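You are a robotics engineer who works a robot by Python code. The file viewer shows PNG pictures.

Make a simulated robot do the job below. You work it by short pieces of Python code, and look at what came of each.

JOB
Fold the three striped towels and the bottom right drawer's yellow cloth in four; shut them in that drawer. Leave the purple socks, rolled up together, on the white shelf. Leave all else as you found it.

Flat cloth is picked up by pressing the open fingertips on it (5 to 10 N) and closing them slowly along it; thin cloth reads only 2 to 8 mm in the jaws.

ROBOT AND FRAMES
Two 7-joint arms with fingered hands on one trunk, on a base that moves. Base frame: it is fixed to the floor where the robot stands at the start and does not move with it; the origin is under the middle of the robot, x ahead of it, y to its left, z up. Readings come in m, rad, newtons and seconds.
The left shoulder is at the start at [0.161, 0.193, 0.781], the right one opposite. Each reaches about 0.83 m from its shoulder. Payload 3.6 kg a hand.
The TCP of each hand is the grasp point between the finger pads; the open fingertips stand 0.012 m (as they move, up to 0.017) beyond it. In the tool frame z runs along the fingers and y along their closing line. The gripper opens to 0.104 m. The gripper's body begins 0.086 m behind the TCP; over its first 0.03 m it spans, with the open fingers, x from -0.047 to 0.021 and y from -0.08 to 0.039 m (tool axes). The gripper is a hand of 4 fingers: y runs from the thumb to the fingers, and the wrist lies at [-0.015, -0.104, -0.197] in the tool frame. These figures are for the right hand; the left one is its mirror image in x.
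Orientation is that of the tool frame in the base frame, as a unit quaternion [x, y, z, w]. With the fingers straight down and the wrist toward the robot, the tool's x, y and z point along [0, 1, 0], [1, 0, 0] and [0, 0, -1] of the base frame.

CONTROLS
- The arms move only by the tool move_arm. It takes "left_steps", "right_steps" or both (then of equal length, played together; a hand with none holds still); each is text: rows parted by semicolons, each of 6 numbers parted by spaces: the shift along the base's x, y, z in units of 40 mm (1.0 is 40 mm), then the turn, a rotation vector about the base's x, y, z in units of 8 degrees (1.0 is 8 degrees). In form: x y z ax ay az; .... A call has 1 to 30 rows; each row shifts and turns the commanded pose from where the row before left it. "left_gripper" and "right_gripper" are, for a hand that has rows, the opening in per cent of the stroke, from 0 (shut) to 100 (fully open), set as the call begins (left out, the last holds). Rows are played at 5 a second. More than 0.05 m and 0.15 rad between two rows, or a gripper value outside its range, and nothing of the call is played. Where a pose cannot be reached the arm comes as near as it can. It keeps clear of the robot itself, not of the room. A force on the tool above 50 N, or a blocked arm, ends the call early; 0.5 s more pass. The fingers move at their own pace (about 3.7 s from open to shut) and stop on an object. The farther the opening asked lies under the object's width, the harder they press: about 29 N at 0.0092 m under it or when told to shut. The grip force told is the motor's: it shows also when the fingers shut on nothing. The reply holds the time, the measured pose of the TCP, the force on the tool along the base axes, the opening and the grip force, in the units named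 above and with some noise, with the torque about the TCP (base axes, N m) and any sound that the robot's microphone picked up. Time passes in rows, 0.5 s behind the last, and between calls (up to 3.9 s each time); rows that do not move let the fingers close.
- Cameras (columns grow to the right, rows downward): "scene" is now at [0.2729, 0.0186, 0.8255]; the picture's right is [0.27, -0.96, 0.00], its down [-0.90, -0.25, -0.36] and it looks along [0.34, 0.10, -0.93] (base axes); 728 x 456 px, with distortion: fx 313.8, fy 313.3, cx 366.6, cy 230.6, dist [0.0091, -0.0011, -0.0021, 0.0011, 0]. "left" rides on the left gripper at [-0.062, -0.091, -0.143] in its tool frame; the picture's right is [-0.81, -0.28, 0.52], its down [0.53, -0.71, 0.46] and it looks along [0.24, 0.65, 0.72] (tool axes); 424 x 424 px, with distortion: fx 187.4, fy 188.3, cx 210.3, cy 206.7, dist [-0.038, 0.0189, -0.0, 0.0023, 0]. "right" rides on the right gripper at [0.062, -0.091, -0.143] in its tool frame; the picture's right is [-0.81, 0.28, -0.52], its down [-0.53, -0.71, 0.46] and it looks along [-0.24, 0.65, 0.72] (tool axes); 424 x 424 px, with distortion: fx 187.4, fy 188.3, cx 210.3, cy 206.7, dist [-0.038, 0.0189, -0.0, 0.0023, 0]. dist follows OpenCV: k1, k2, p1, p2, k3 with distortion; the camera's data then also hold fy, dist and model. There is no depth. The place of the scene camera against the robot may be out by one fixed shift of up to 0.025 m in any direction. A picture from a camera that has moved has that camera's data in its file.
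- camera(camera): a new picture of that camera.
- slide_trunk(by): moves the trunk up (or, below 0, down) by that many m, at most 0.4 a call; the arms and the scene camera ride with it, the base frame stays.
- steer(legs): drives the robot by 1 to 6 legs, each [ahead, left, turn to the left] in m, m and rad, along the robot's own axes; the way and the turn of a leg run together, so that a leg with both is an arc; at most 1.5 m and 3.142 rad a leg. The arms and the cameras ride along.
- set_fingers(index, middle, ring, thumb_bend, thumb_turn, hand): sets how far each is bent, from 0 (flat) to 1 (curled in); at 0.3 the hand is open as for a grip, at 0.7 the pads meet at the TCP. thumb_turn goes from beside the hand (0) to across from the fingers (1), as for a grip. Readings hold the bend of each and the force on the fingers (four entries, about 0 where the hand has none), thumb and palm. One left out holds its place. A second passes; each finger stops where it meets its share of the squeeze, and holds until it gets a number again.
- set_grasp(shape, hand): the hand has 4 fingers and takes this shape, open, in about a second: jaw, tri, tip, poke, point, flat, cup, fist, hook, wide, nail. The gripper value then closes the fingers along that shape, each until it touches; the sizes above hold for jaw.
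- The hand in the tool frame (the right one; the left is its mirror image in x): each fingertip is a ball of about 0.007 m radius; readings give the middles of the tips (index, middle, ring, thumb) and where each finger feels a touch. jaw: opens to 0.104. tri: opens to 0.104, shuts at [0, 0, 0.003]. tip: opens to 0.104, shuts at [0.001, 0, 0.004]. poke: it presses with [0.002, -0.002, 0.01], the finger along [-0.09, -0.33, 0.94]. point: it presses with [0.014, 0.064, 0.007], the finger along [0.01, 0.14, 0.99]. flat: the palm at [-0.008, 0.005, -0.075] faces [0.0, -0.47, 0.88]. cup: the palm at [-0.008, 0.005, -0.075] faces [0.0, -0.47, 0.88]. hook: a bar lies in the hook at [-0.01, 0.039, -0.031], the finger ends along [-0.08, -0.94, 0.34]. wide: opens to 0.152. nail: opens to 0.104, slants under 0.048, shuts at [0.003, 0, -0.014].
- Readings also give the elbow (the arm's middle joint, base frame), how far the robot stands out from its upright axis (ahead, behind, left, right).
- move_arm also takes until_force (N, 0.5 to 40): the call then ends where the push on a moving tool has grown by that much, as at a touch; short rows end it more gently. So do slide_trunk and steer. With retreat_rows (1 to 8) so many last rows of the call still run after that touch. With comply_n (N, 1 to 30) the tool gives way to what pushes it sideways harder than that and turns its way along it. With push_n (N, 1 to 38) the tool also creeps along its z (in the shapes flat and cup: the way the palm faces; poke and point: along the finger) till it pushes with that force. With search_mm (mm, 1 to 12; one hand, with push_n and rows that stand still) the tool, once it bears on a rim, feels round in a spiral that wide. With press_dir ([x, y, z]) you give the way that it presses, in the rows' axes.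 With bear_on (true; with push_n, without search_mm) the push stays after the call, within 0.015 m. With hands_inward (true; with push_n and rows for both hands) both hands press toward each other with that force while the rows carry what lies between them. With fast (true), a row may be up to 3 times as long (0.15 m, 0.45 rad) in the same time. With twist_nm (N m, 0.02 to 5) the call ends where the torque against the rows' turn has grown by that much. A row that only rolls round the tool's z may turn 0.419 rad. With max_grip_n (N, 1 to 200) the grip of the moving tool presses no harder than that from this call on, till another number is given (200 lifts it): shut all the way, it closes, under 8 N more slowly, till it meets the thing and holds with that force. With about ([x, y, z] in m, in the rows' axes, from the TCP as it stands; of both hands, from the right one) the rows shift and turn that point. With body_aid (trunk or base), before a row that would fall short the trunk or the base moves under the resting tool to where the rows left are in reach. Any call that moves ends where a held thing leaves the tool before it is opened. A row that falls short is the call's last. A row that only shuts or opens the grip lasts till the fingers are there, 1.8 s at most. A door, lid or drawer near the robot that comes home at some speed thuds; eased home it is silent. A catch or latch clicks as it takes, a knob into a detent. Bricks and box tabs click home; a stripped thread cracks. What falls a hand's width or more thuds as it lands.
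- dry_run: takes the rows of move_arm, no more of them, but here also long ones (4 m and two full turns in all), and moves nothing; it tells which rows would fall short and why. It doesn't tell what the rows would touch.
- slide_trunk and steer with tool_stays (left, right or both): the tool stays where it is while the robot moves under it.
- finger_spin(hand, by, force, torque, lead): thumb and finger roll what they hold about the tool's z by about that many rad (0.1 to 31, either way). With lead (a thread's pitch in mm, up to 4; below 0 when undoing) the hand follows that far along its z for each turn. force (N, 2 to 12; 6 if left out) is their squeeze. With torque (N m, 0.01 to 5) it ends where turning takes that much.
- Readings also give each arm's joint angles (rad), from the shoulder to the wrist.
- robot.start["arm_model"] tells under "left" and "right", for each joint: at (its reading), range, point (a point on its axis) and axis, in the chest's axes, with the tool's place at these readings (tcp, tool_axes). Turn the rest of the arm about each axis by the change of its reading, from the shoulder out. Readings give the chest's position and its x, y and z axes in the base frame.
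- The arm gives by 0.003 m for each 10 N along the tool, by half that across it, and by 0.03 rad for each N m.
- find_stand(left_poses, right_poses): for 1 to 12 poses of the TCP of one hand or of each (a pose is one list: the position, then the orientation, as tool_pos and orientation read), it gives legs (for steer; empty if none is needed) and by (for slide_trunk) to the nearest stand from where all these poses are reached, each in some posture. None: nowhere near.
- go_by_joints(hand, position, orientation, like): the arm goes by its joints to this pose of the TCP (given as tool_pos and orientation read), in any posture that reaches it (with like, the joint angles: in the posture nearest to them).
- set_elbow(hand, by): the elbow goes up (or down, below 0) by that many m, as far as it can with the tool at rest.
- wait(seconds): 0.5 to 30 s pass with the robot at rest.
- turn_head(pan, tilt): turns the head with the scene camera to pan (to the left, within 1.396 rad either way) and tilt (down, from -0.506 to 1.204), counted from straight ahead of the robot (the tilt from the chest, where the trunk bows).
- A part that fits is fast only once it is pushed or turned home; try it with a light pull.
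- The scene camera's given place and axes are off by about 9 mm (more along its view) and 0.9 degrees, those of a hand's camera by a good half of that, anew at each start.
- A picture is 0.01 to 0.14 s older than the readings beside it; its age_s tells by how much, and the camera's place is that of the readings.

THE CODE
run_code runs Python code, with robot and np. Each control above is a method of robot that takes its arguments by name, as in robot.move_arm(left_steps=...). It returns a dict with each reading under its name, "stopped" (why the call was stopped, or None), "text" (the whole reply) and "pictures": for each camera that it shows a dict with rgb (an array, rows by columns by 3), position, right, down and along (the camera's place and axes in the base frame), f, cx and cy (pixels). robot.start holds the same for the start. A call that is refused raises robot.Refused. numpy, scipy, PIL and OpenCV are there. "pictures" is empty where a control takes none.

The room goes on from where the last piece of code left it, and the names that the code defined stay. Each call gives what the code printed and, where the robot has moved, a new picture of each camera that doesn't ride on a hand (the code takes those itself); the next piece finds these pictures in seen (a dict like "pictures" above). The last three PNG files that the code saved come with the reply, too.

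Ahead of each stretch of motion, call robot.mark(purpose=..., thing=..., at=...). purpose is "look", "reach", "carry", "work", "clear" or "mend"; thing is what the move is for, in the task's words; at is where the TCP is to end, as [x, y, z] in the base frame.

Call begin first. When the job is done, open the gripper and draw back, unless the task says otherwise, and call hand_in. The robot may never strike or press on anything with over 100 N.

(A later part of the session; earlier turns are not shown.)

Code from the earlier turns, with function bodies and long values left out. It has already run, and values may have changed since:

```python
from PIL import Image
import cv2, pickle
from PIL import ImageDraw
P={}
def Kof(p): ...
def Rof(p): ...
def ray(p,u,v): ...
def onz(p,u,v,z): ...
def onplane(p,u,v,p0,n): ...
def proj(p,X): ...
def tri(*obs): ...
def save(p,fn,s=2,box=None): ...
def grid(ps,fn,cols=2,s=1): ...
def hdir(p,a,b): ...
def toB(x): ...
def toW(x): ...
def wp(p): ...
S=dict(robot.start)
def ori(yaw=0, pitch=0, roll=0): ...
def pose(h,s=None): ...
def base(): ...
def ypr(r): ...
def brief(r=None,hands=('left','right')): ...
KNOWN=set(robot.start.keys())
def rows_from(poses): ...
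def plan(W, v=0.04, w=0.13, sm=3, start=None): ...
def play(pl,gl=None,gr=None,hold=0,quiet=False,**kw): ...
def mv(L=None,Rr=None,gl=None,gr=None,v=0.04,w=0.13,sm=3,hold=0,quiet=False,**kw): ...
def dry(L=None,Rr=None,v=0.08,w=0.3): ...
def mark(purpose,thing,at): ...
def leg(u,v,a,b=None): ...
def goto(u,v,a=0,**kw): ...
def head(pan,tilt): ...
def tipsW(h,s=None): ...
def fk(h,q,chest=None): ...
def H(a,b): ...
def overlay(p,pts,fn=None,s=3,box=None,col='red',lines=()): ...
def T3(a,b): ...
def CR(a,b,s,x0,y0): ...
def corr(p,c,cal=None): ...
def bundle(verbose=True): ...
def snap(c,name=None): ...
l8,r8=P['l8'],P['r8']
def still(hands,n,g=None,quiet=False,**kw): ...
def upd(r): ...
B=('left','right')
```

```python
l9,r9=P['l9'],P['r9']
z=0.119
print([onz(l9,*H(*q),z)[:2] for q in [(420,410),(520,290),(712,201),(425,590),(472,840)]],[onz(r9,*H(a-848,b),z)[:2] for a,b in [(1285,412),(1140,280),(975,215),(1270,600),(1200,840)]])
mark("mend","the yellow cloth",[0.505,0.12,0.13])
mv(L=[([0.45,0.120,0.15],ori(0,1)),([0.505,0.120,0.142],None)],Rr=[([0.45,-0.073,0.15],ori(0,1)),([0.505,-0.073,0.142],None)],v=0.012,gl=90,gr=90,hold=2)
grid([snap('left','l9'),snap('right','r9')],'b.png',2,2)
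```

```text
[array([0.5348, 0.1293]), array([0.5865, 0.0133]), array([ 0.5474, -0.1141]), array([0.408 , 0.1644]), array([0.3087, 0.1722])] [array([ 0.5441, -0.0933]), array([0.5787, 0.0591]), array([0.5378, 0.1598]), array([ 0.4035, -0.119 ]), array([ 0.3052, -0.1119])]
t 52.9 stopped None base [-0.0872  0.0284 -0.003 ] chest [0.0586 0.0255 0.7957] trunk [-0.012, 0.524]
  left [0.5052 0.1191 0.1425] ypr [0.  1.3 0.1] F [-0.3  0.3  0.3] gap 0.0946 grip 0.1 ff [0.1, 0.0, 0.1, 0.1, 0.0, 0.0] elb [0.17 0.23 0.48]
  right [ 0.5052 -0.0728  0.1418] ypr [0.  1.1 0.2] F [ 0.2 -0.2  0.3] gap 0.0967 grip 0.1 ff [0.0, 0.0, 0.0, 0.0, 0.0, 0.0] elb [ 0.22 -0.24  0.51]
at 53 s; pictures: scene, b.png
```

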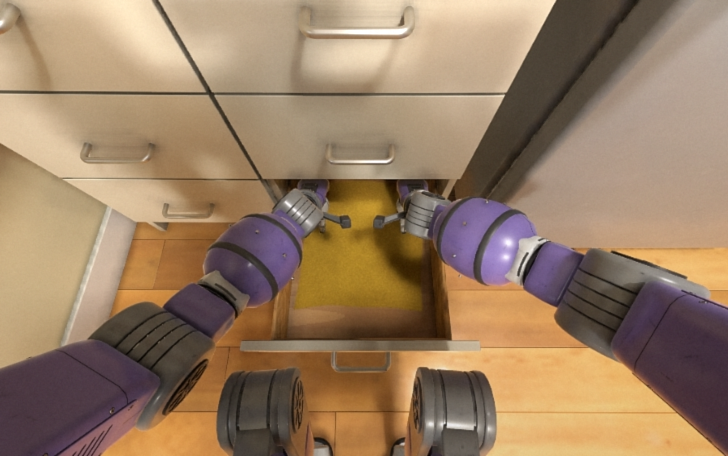

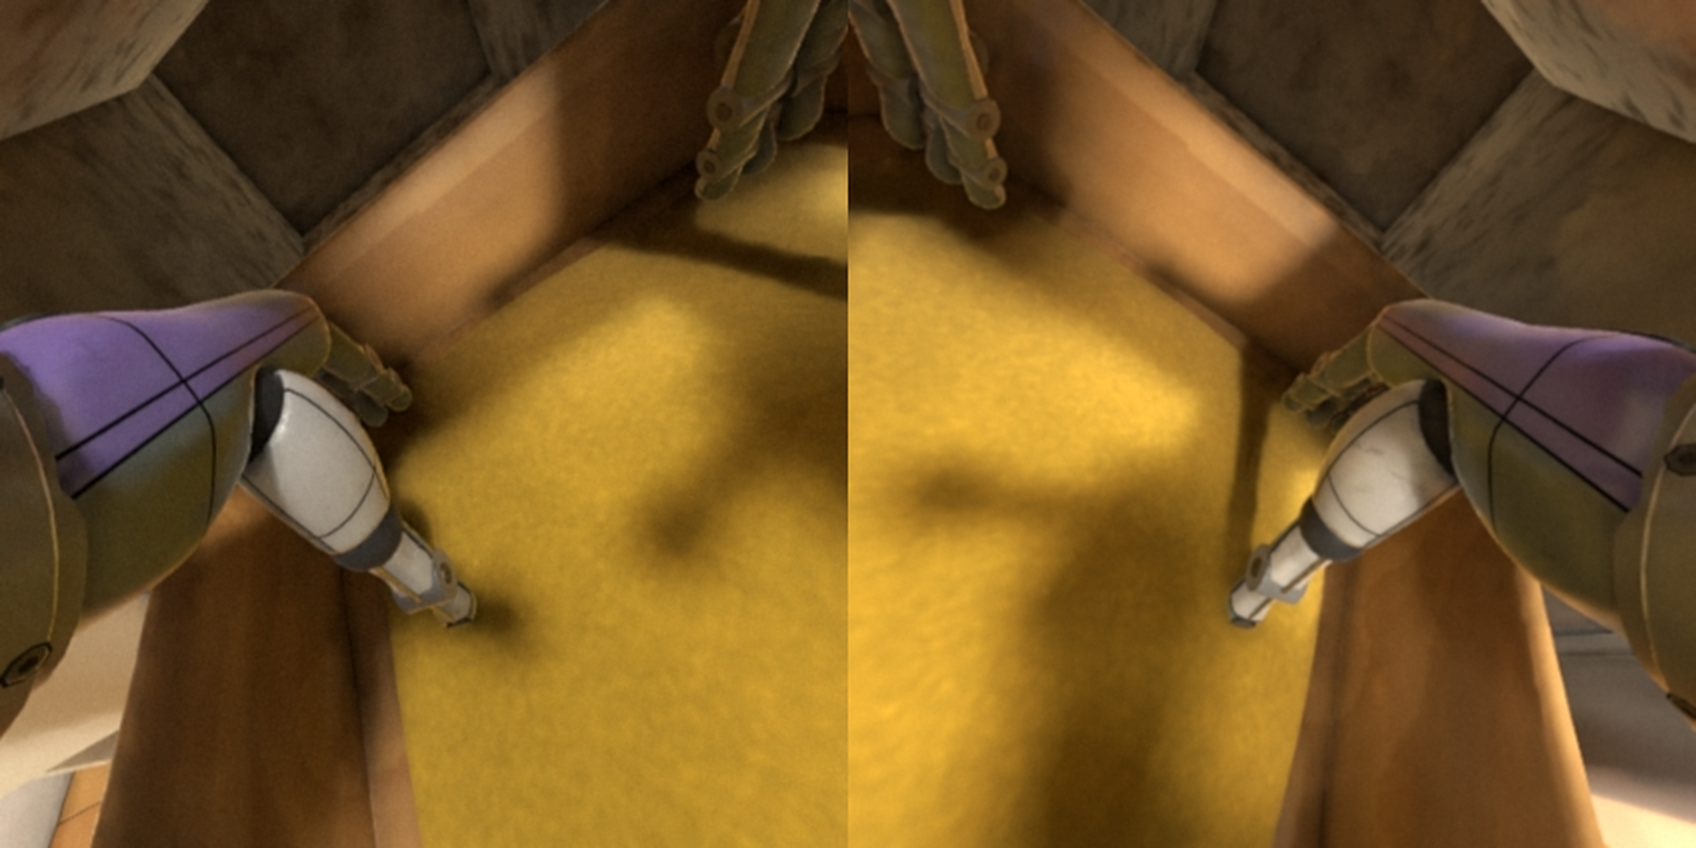

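```python
def topview(p,z,u0,u1,v0,v1,res=0.001,gamma=1.0,gridstep=0.05,pts=(),lines=()):
    # image: up = +u, left = +v
    us=np.arange(u1,u0,-res); vs=np.arange(v1,v0,-res)
    U,V=np.meshgrid(us,vs,indexing='ij'); X=np.stack([U.ravel(),V.ravel(),np.full(U.size,z)],1)
    Xc=(X-p['position'])@Rof(p); zc=np.maximum(Xc[:,2],1e-3); x=Xc[:,0]/zc;y=Xc[:,1]/zc
    k1,k2,p1,p2,k3=p['dist']; r2=x*x+y*y; rad=1+k1*r2+k2*r2*r2
    xd=x*rad+2*p1*x*y+p2*(r2+2*x*x); yd=y*rad+p1*(r2+2*y*y)+2*p2*x*y
    mx=(p['f']*xd+p['cx']); my=(p['fy']*yd+p['cy']); mx[r2>4]=-10
    img=cv2.remap(p['rgb'],mx.reshape(U.shape).astype(np.float32),my.reshape(U.shape).astype(np.float32),cv2.INTER_CUBIC)
    if gamma!=1: img=(255*(img/255.)**gamma).astype(np.uint8)
    im=Image.fromarray(img); d=ImageDraw.Draw(im)
    f=lambda q:((v1-q[1])/res,(u1-q[0])/res)
    if gridstep:
        for u in np.arange(np.ceil(u0/gridstep)*gridstep,u1,gridstep):
            d.text((2,(u1-u)/res-5),'%.2f'%u,fill='cyan')
            for v in np.arange(np.ceil(v0/gridstep)*gridstep,v1,gridstep):
                a,b=f((u,v)); d.line([a-2,b,a+2,b],fill='cyan'); d.line([a,b-2,a,b+2],fill='cyan')
        for v in np.arange(np.ceil(v0/gridstep)*gridstep,v1,gridstep): d.text(((v1-v)/res-12,2),'%.2f'%v,fill='cyan')
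    for q in pts:
        a,b=f(q); d.ellipse([a-4,b-4,a+4,b+4],outline='red')
    for l in lines: d.line([f(q) for q in l],fill='lime')
    return im
def hcat(ims,fn):
    h=max(i.height for i in ims); o=Image.new('RGB',(sum(i.width for i in ims),h)); x=0
    for i in ims: o.paste(i,(x,0)); x+=i.width
    o.save(fn)
pts=np.r_[tipsW('left'),tipsW('right')]
hcat([topview(P[n],0.119,0.36,0.64,-0.15,0.2,0.0005,0.5,pts=pts) for n in ('l9','r9')],'a.png')
```

```text
at 53 s; pictures: a.png
```

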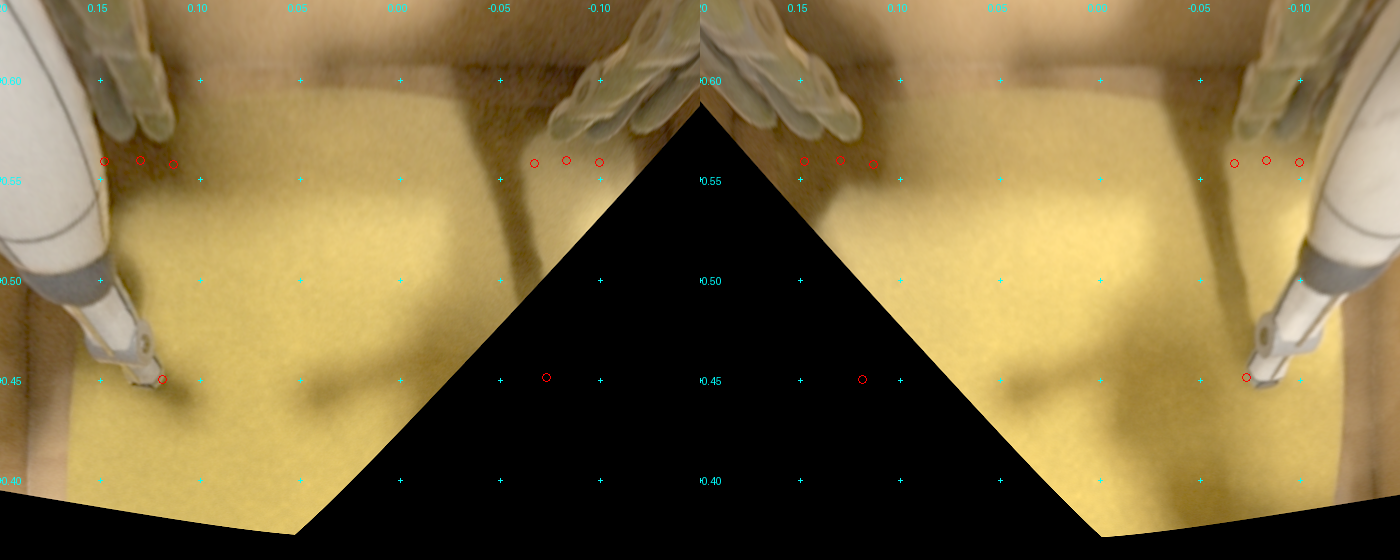

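```python
mv(L=[([0.506,0.120,0.1305],None)],Rr=[([0.506,-0.073,0.1305],None)],v=0.004,sm=1,until_force=4,quiet=True)
still(B,4,push_n=7)
still(B,9,g=40,push_n=7,max_grip_n=7)
a=[snap('left','l9'),snap('right','r9')]
grid(a,'b.png',2,2)
```

```text
t 55.5 stopped None base [-0.0872  0.0284 -0.003 ] chest [0.0581 0.0256 0.7959] trunk [-0.012, 0.524]
  left [0.5074 0.1195 0.13  ] ypr [0.  1.1 0. ] F [0.4 0.7 7.6] gap 0.0954 grip 0.2 ff [0.1, 0.1, 0.0, 0.1, 0.0, 0.1] elb [0.18 0.23 0.49]
  right [ 0.5065 -0.0719  0.1311] ypr [0.2 0.7 0.3] F [ 1.  -0.4  6.8] gap 0.0933 grip 1.6 ff [0.0, 0.0, 0.0, 0.1, 0.1, 0.0] elb [ 0.22 -0.22  0.51]
t 58.2 stopped stopped in row 4 (right hand): the held thing left the tool; the commanded pose is now the measured one base [-0.0872  0.0284 -0.003 ] chest [0.0584 0.0256 0.7959] trunk [-0.013, 0.523]
  left [0.5071 0.1193 0.1305] ypr [0.  1.1 0. ] F [-0.1  0.5  3.4] gap 0.0333 grip 1.3 ff [0.0, 0.1, 0.0, 0.1, 0.0, 0.1] elb [0.18 0.23 0.49]
  right [ 0.5065 -0.0716  0.131 ] ypr [0.2 0.7 0.4] F [ 1.4 -0.3  3.2] gap 0.0403 grip 0.1 ff [0.1, 0.1, 0.0, 0.0, 0.0, 0.0] elb [ 0.22 -0.22  0.51]
at 58 s; pictures: scene, b.png
```

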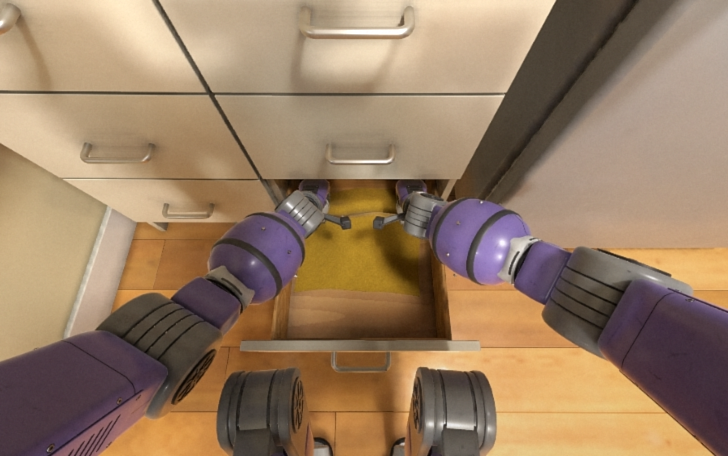

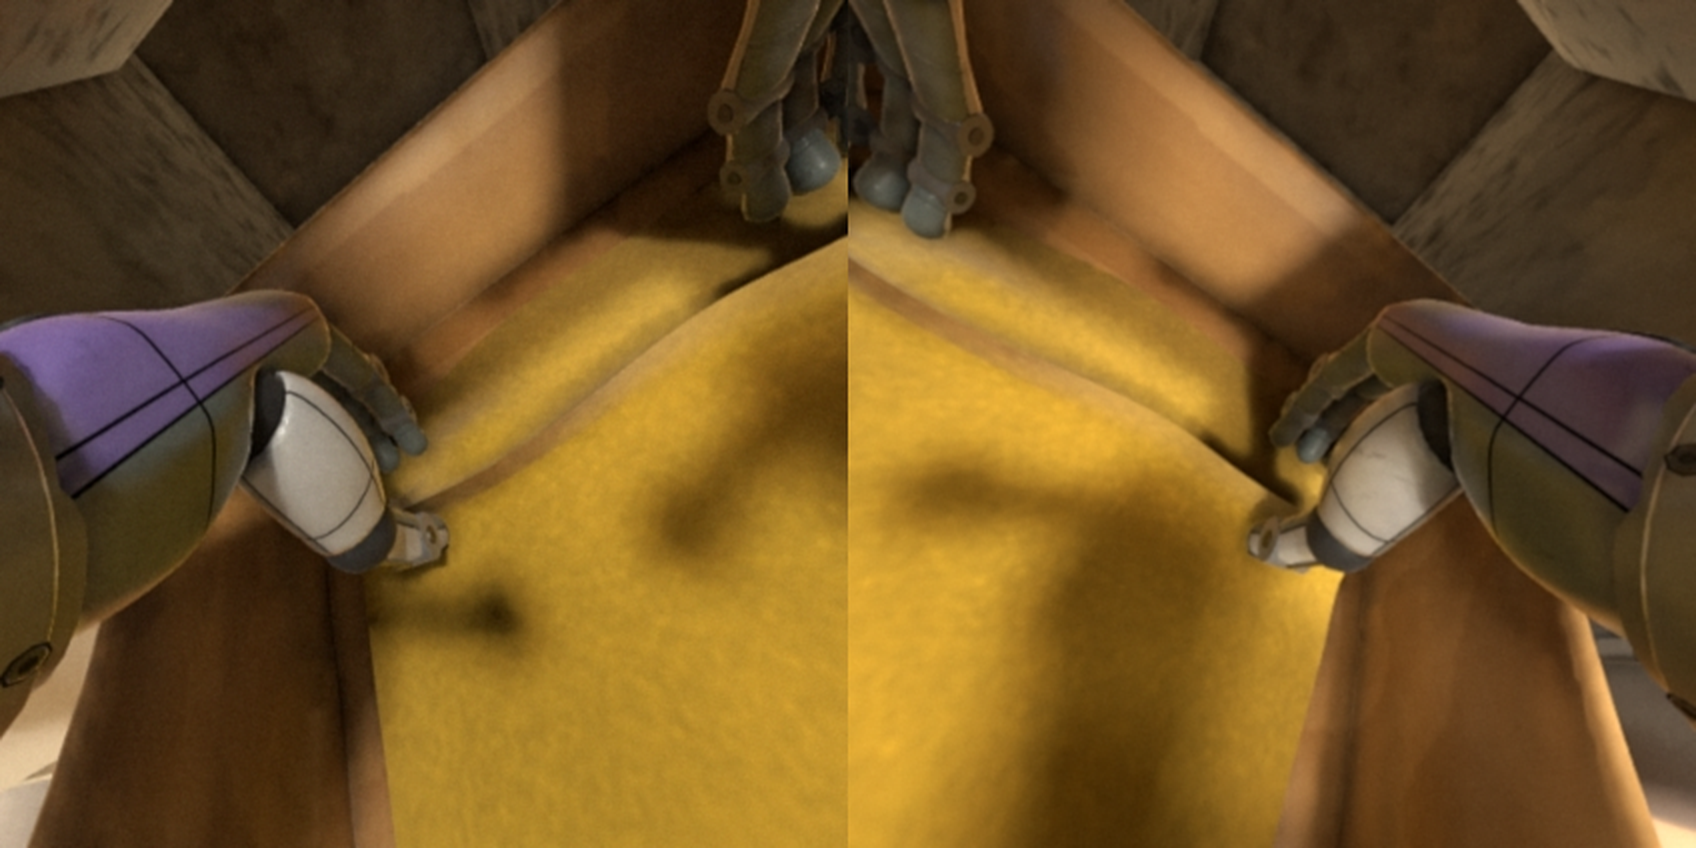

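```python
still(B,9,g=0,push_n=6,max_grip_n=200)
print(S['left_fingertips'],S['right_fingertips'])
a=[snap('left','l9'),snap('right','r9')]
grid(a,'b.png',2,2)
```

```text
t 62.1 stopped None base [-0.0872  0.0284 -0.003 ] chest [0.058  0.0255 0.796 ] trunk [-0.013, 0.523]
  left [0.5081 0.1182 0.1321] ypr [ 0.   1.2 -0.3] F [-0.7 -0.5  6.6] gap 0.0 grip 29.0 ff [0.0, 0.1, 0.0, 0.1, 0.0, 0.0] elb [0.18 0.23 0.49]
  right [ 0.5069 -0.0713  0.1306] ypr [0.3 0.8 0.4] F [1.3 0.5 5.8] gap 0.0 grip 29.2 ff [0.0, 0.0, 0.0, 0.0, 0.0, 0.1] elb [ 0.22 -0.22  0.51]
[[-0.0063, 0.0052, 0.0041], [0.011, 0.004, 0.0035], [0.0277, 0.0011, 0.0007], [-0.002, -0.0101, 0.0019]] [[0.006, 0.001, 0.0031], [-0.0123, 0.0003, 0.0036], [-0.0267, -0.0002, 0.0013], [-0.0005, -0.0132, 0.003]]
at 62 s; pictures: scene, b.png
```

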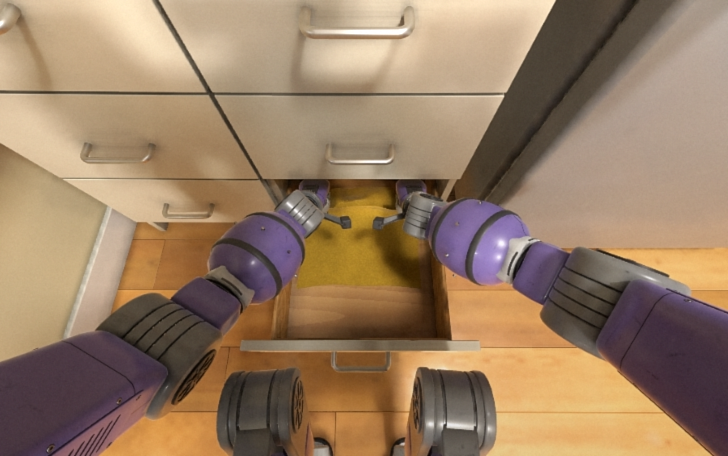

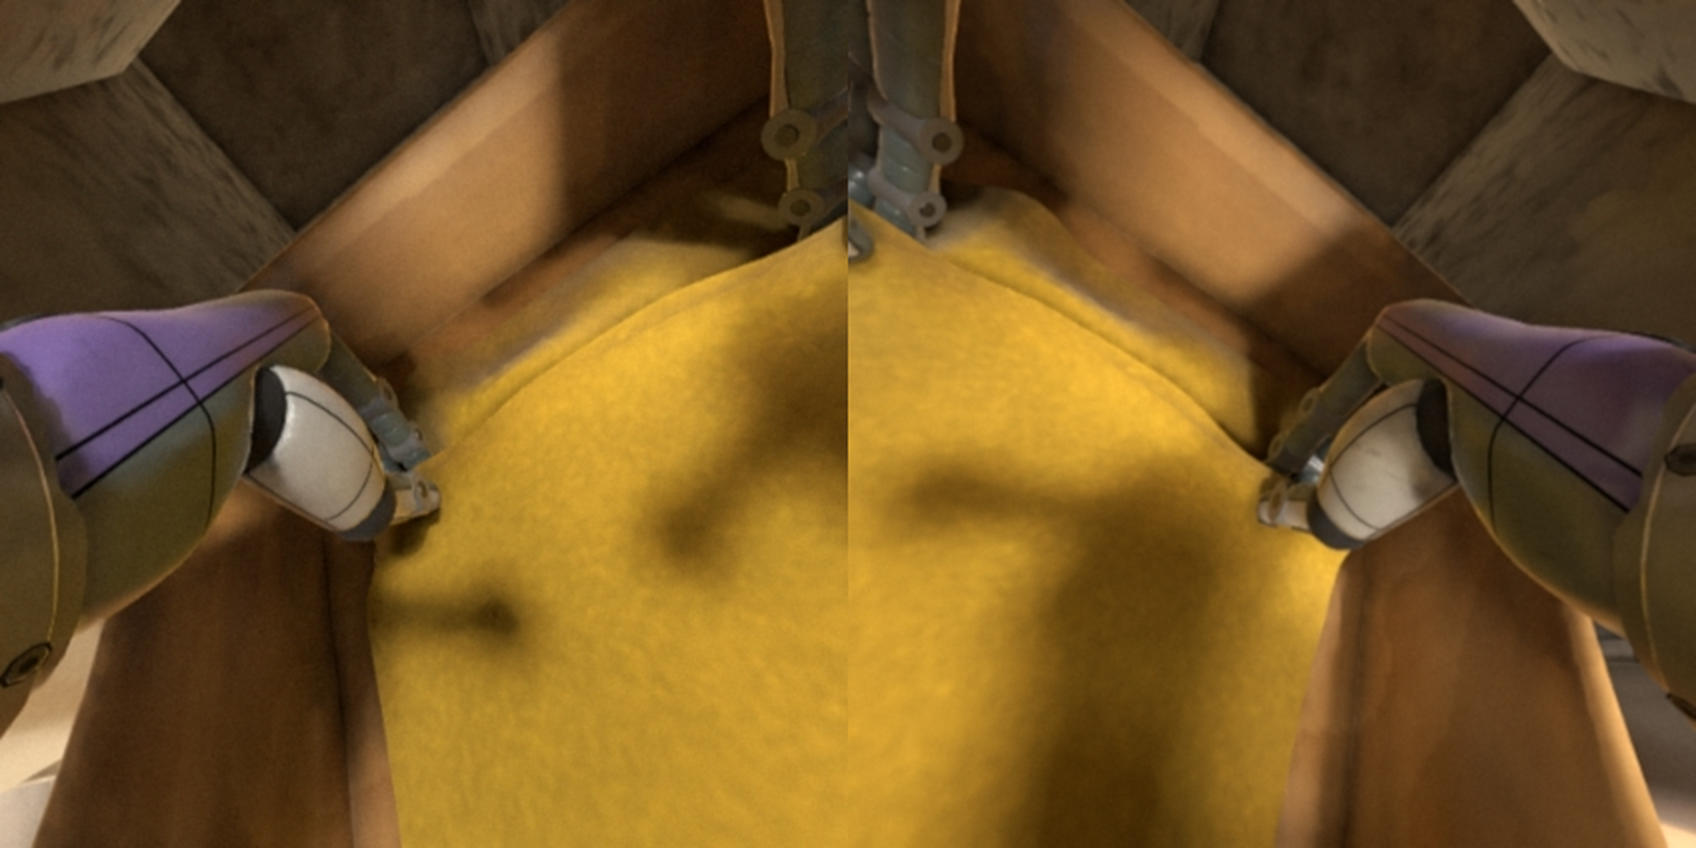

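```python
mark("carry","the yellow cloth",[0.42,0.12,0.21])
mv(L=[([0.503,0.120,0.143],None),([0.45,0.120,0.16],None),([0.42,0.120,0.21],None)],Rr=[([0.503,-0.073,0.143],None),([0.45,-0.073,0.16],None),([0.42,-0.073,0.21],None)],v=0.012)
print(S['left_fingertips'],S['right_fingertips'])
grid([snap('left','l9'),snap('right','r9')],'b.png',2,2)
```

```text
t 65.2 stopped None base [-0.0872  0.0284 -0.003 ] chest [0.0587 0.0255 0.796 ] trunk [-0.013, 0.523]
  left [0.4184 0.1211 0.2069] ypr [ 0.   1.  -0.1] F [ 0.  -1.3 -0.3] gap 0.0 grip 29.5 ff [0.0, 0.1, 0.0, 0.1, 0.0, 0.1] elb [0.07 0.28 0.47]
  right [ 0.4189 -0.0738  0.2071] ypr [0.2 0.8 0.4] F [0.2 1.2 0. ] gap 0.0 grip 28.7 ff [0.0, 0.0, 0.1, 0.0, 0.1, 0.0] elb [ 0.16 -0.31  0.52]
[[-0.006, 0.0056, 0.0048], [0.011, 0.004, 0.0035], [0.0268, -0.0003, 0.0002], [-0.003, -0.0099, 0.003]] [[0.006, 0.001, 0.0031], [-0.0123, 0.0003, 0.0036], [-0.0267, -0.0002, 0.0013], [-0.0005, -0.0132, 0.003]]
at 65 s; pictures: scene, b.png
```

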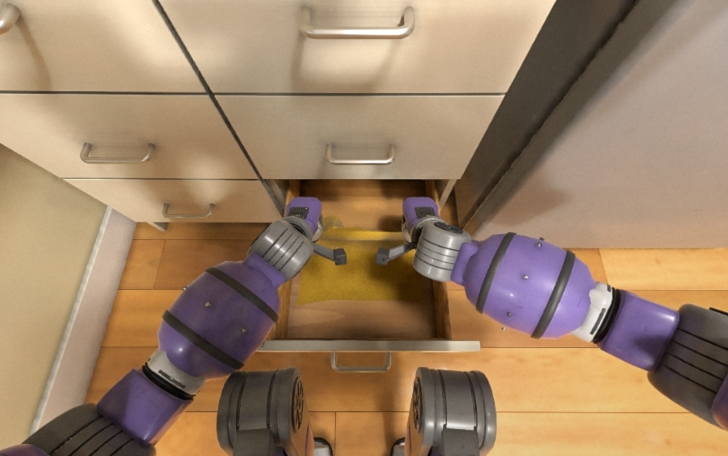

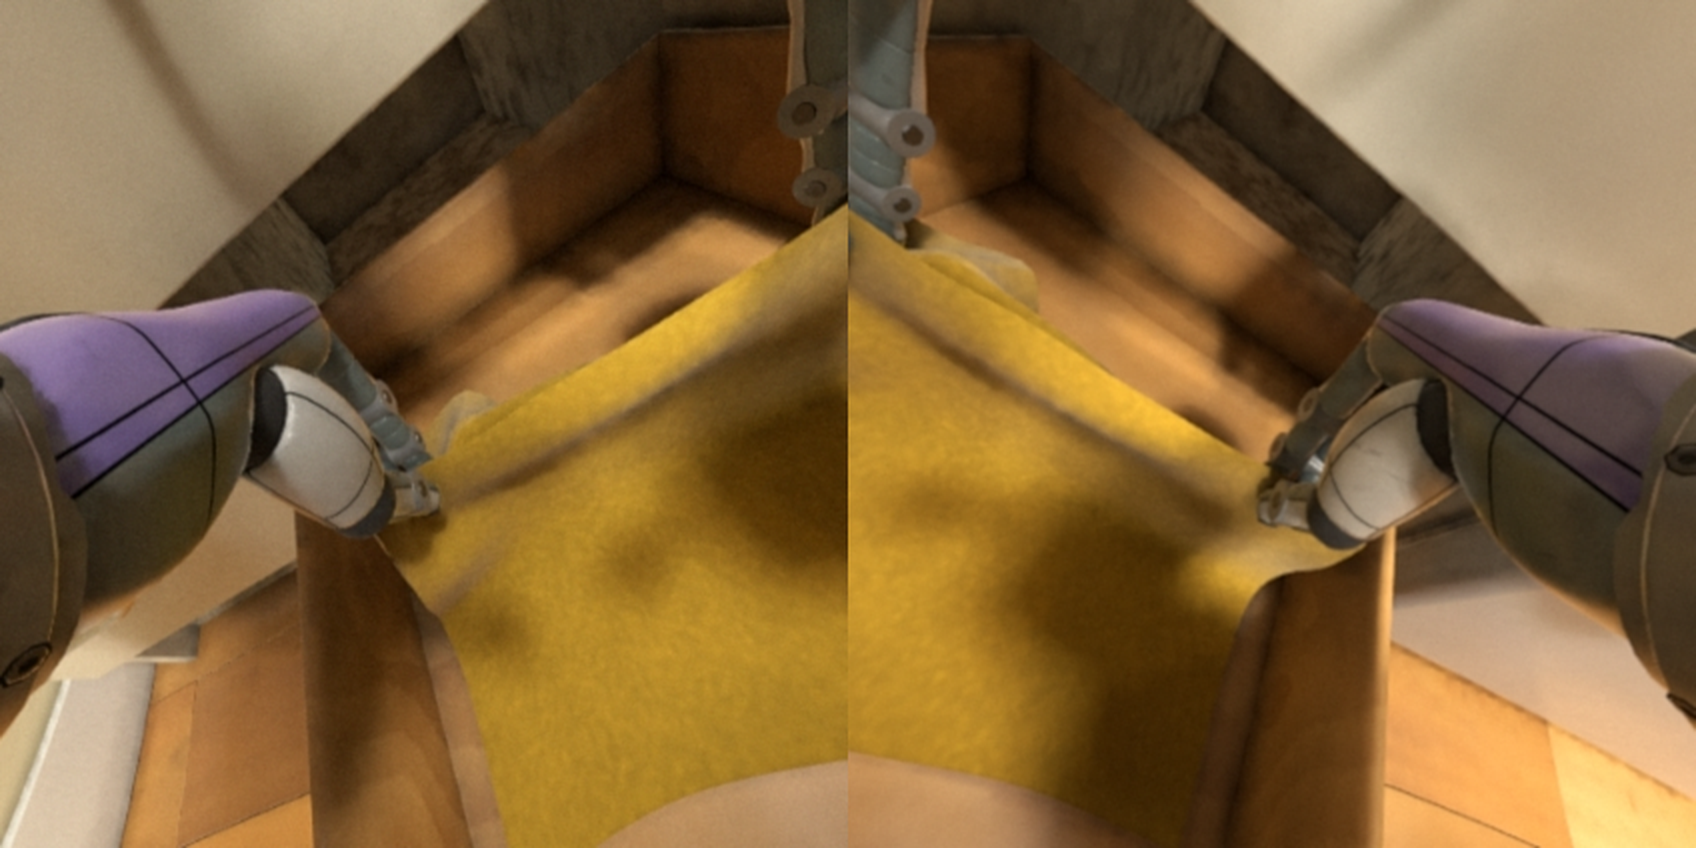

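```python
mark("work","spread the yellow cloth flat",[0.48,0.12,0.132])
mv(L=[([0.465,0.119,0.16],None),([0.482,0.119,0.136],None)],Rr=[([0.465,-0.072,0.16],None),([0.482,-0.072,0.136],None)],v=0.015,quiet=True)
still(B,4,push_n=3)
still(B,10,g=90,push_n=3)
grid([snap('left','l9'),snap('right','r9')],'b.png',2,2)
p=snap('scene','s9')
```

```text
t 68.8 stopped None base [-0.0872  0.0284 -0.003 ] chest [0.0585 0.0255 0.7956] trunk [-0.013, 0.523]
  left [0.4825 0.1186 0.1334] ypr [ 0.   1.1 -0.1] F [-0.9 -0.7  3.4] gap 0.0 grip 29.1 ff [0.0, 0.1, 0.1, 0.1, 0.1, 0.0] elb [0.15 0.24 0.48]
  right [ 0.4819 -0.0717  0.1358] ypr [0.2 0.8 0.4] F [0.4 0.8 1.3] gap 0.0 grip 28.6 ff [0.0, 0.0, 0.1, 0.0, 0.1, 0.1] elb [ 0.2  -0.24  0.51]
t 71.6 stopped None base [-0.0872  0.0284 -0.003 ] chest [0.0584 0.0256 0.7956] trunk [-0.013, 0.523]
  left [0.4819 0.1187 0.1302] ypr [0.  0.7 0. ] F [-1.   0.5  3.6] gap 0.0944 grip 0.1 ff [0.1, 0.1, 0.1, 0.0, 0.0, 0.1] elb [0.15 0.24 0.48]
  right [ 0.4823 -0.072   0.1322] ypr [0.2 0.6 0.4] F [-0.3 -0.2  2.4] gap 0.092 grip 0.0 ff [0.0, 0.0, 0.1, 0.1, 0.1, 0.0] elb [ 0.2  -0.24  0.51]
at 72 s; pictures: scene, b.png
```

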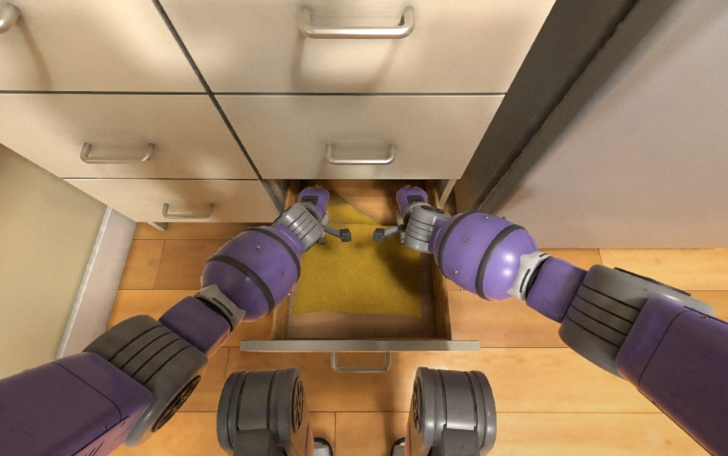

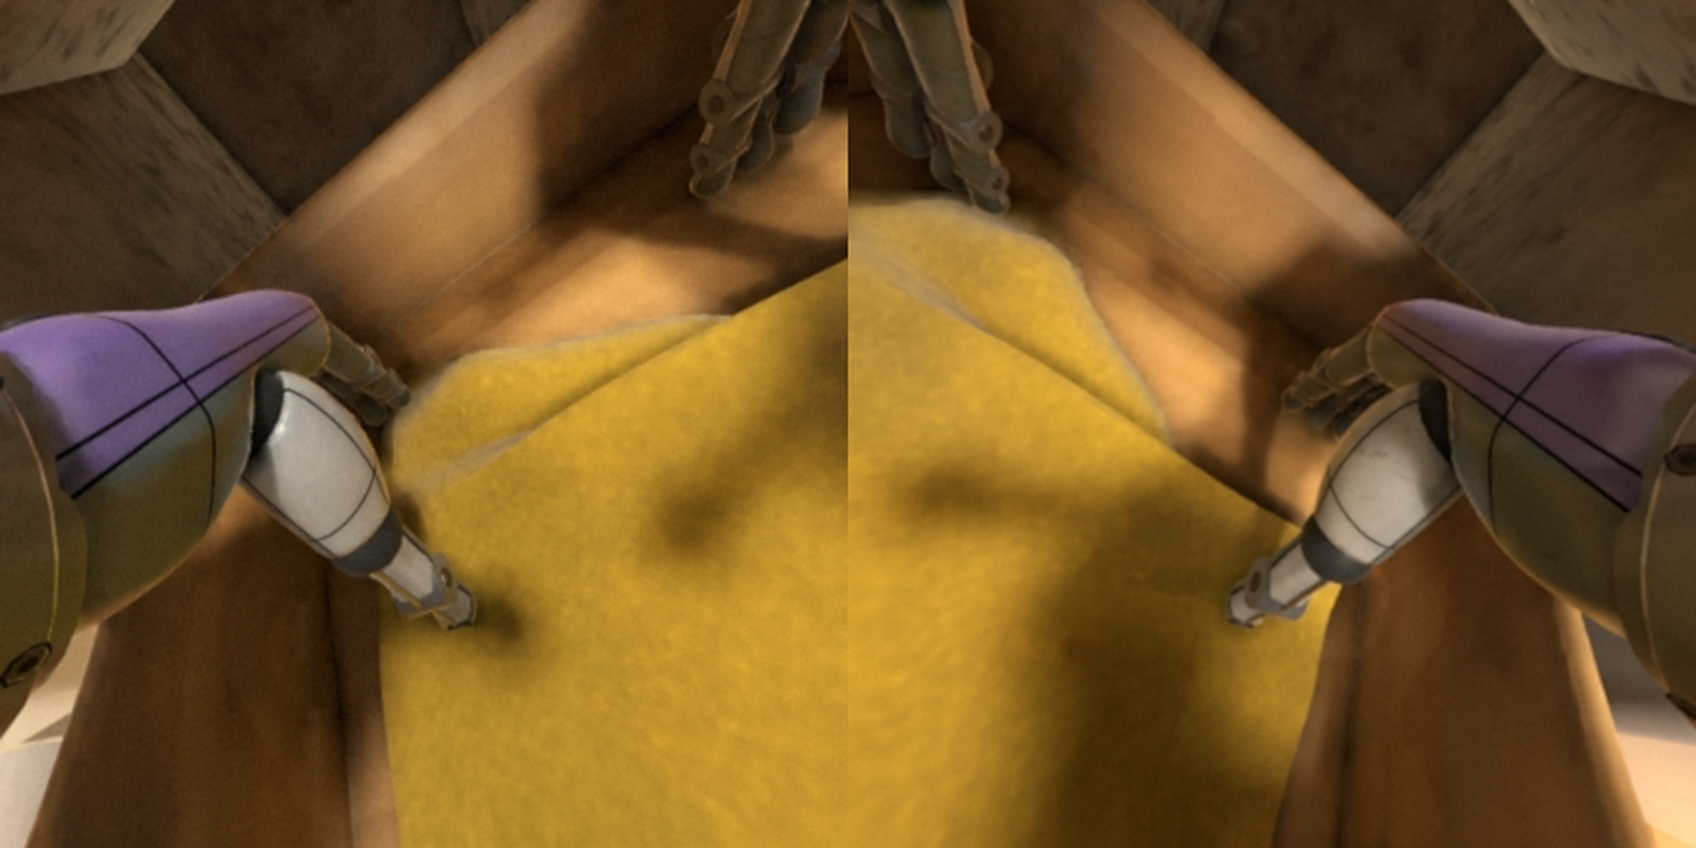

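```python
pts=np.r_[tipsW('left'),tipsW('right')]
hcat([topview(P[n],0.121,0.2,0.62,-0.15,0.2,0.0007,0.6,pts=pts) for n in ('l9','r9','s9')],'a.png')
```

```text
at 72 s; pictures: a.png
```

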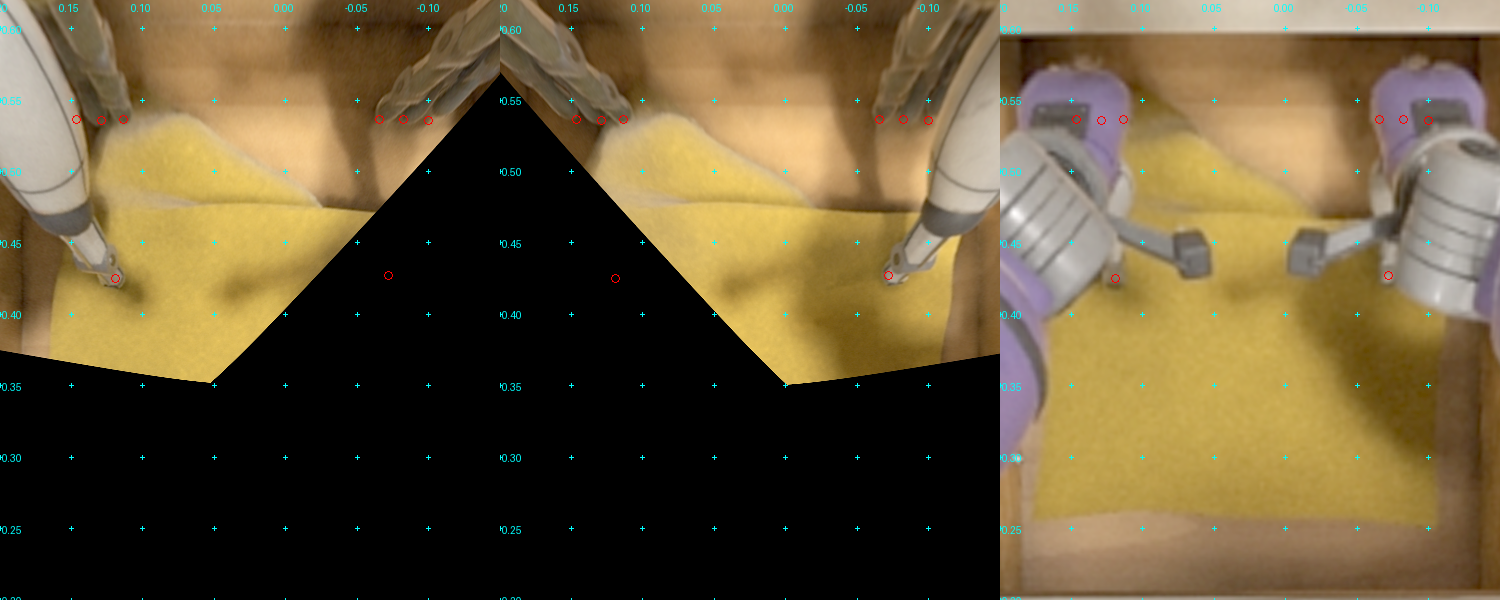

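```python
mark("reach","the yellow cloth's middle line",[0.417,0.113,0.131])
mv(L=[([0.482,0.119,0.148],None),([0.417,0.113,0.15],ori(0,1)),([0.417,0.113,0.137],None)],Rr=[([0.482,-0.072,0.148],None),([0.417,-0.072,0.15],ori(0,1)),([0.417,-0.072,0.137],None)],v=0.012,gl=72,gr=72)
p=snap('scene','s9');a=[snap('left','l9'),snap('right','r9')]
pts=np.r_[tipsW('left'),tipsW('right')]
hcat([topview(P[n],0.121,0.2,0.62,-0.15,0.2,0.0007,0.6,pts=pts) for n in ('l9','r9','s9')],'a.png')
```

```text
t 74.4 stopped None base [-0.0872  0.0284 -0.003 ] chest [0.0587 0.0255 0.7955] trunk [-0.013, 0.523]
  left [0.4176 0.1134 0.1359] ypr [ 0.   1.  -0.1] F [-0.3 -0.1  0.3] gap 0.0728 grip 0.1 ff [0.1, 0.0, 0.0, 0.0, 0.0, 0.0] elb [0.09 0.26 0.47]
  right [ 0.4167 -0.0723  0.136 ] ypr [ 0.2  1.  -0.2] F [ 0.4 -0.1  0.3] gap 0.072 grip 0.0 ff [0.0, 0.0, 0.0, 0.1, 0.0, 0.0] elb [ 0.16 -0.27  0.5 ]
at 75 s; pictures: scene, a.png
```

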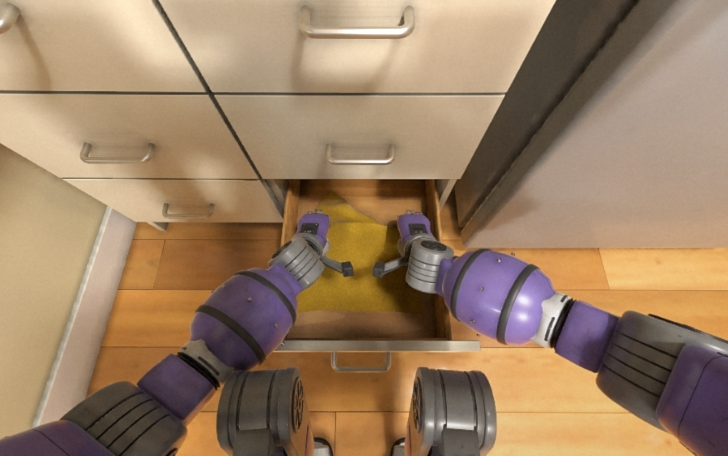

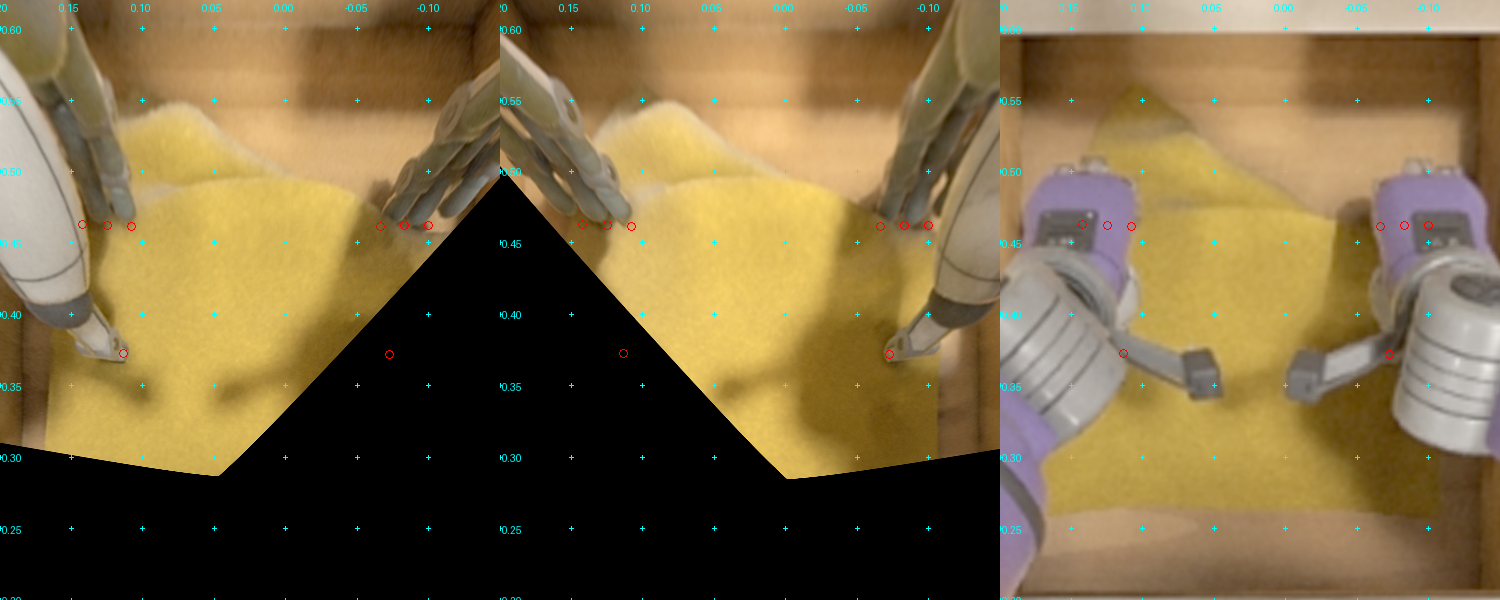

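```python
def pinch(hands,push=7,n0=4):
    still(hands,n0,push_n=push,quiet=True)
    for i in range(3):
        r=still(hands,9,g=0,push_n=push,quiet=True,max_grip_n=200)
        if not r['stopped']: break
        print('stopped:',r['stopped'])
    brief(hands=hands)
    for h in hands:
        t=np.array(S[h+'_fingertips']); print('  tipsep',h,np.round(t[:2,1]-t[3,1],4))
mark("work","fold the yellow cloth in half",[0.41,0.113,0.26])
pinch(B)
grid([snap('left','l9'),snap('right','r9')],'a.png',2,2)
mv(L=[([0.415,0.111,0.16],None),([0.39,0.111,0.255],None)],Rr=[([0.415,-0.071,0.16],None),([0.39,-0.071,0.255],None)],v=0.012)
grid([snap('left','l9'),snap('right','r9')],'b.png',2,2)
```

```text
t 81.2 stopped None base [-0.0872  0.0284 -0.003 ] chest [0.0581 0.0255 0.7957] trunk [-0.013, 0.523]
  left [0.419  0.1123 0.1306] ypr [0.  1.1 0.1] F [-1.2  0.1  7.9] gap 0.0 grip 28.3 ff [0.0, 0.0, 0.0, 0.0, 0.0, 0.0] elb [0.09 0.25 0.47]
  right [ 0.4174 -0.0719  0.13  ] ypr [ 0.2  1.2 -0.2] F [ 0.  -0.4  6.5] gap 0.0 grip 28.6 ff [0.1, 0.1, 0.0, 0.0, 0.0, 0.1] elb [ 0.16 -0.27  0.5 ]
  tipsep left [0.0138 0.0134]
  tipsep right [0.0165 0.0161]
t 84.3 stopped None base [-0.0872  0.0284 -0.003 ] chest [0.0587 0.0255 0.7957] trunk [-0.013, 0.523]
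  left [0.3885 0.112  0.252 ] ypr [0.  1.1 0. ] F [-0.2  0.2 -0.2] gap 0.0 grip 29.3 ff [0.1, 0.0, 0.1, 0.0, 0.0, 0.0] elb [0.05 0.29 0.48]
  right [ 0.3899 -0.0711  0.2523] ypr [ 0.   1.2 -0.2] F [ 0.5  0.  -0.4] gap 0.0 grip 28.7 ff [0.0, 0.1, 0.0, 0.0, 0.0, 0.0] elb [ 0.14 -0.33  0.52]
at 84 s; pictures: scene, a.png, b.png
```

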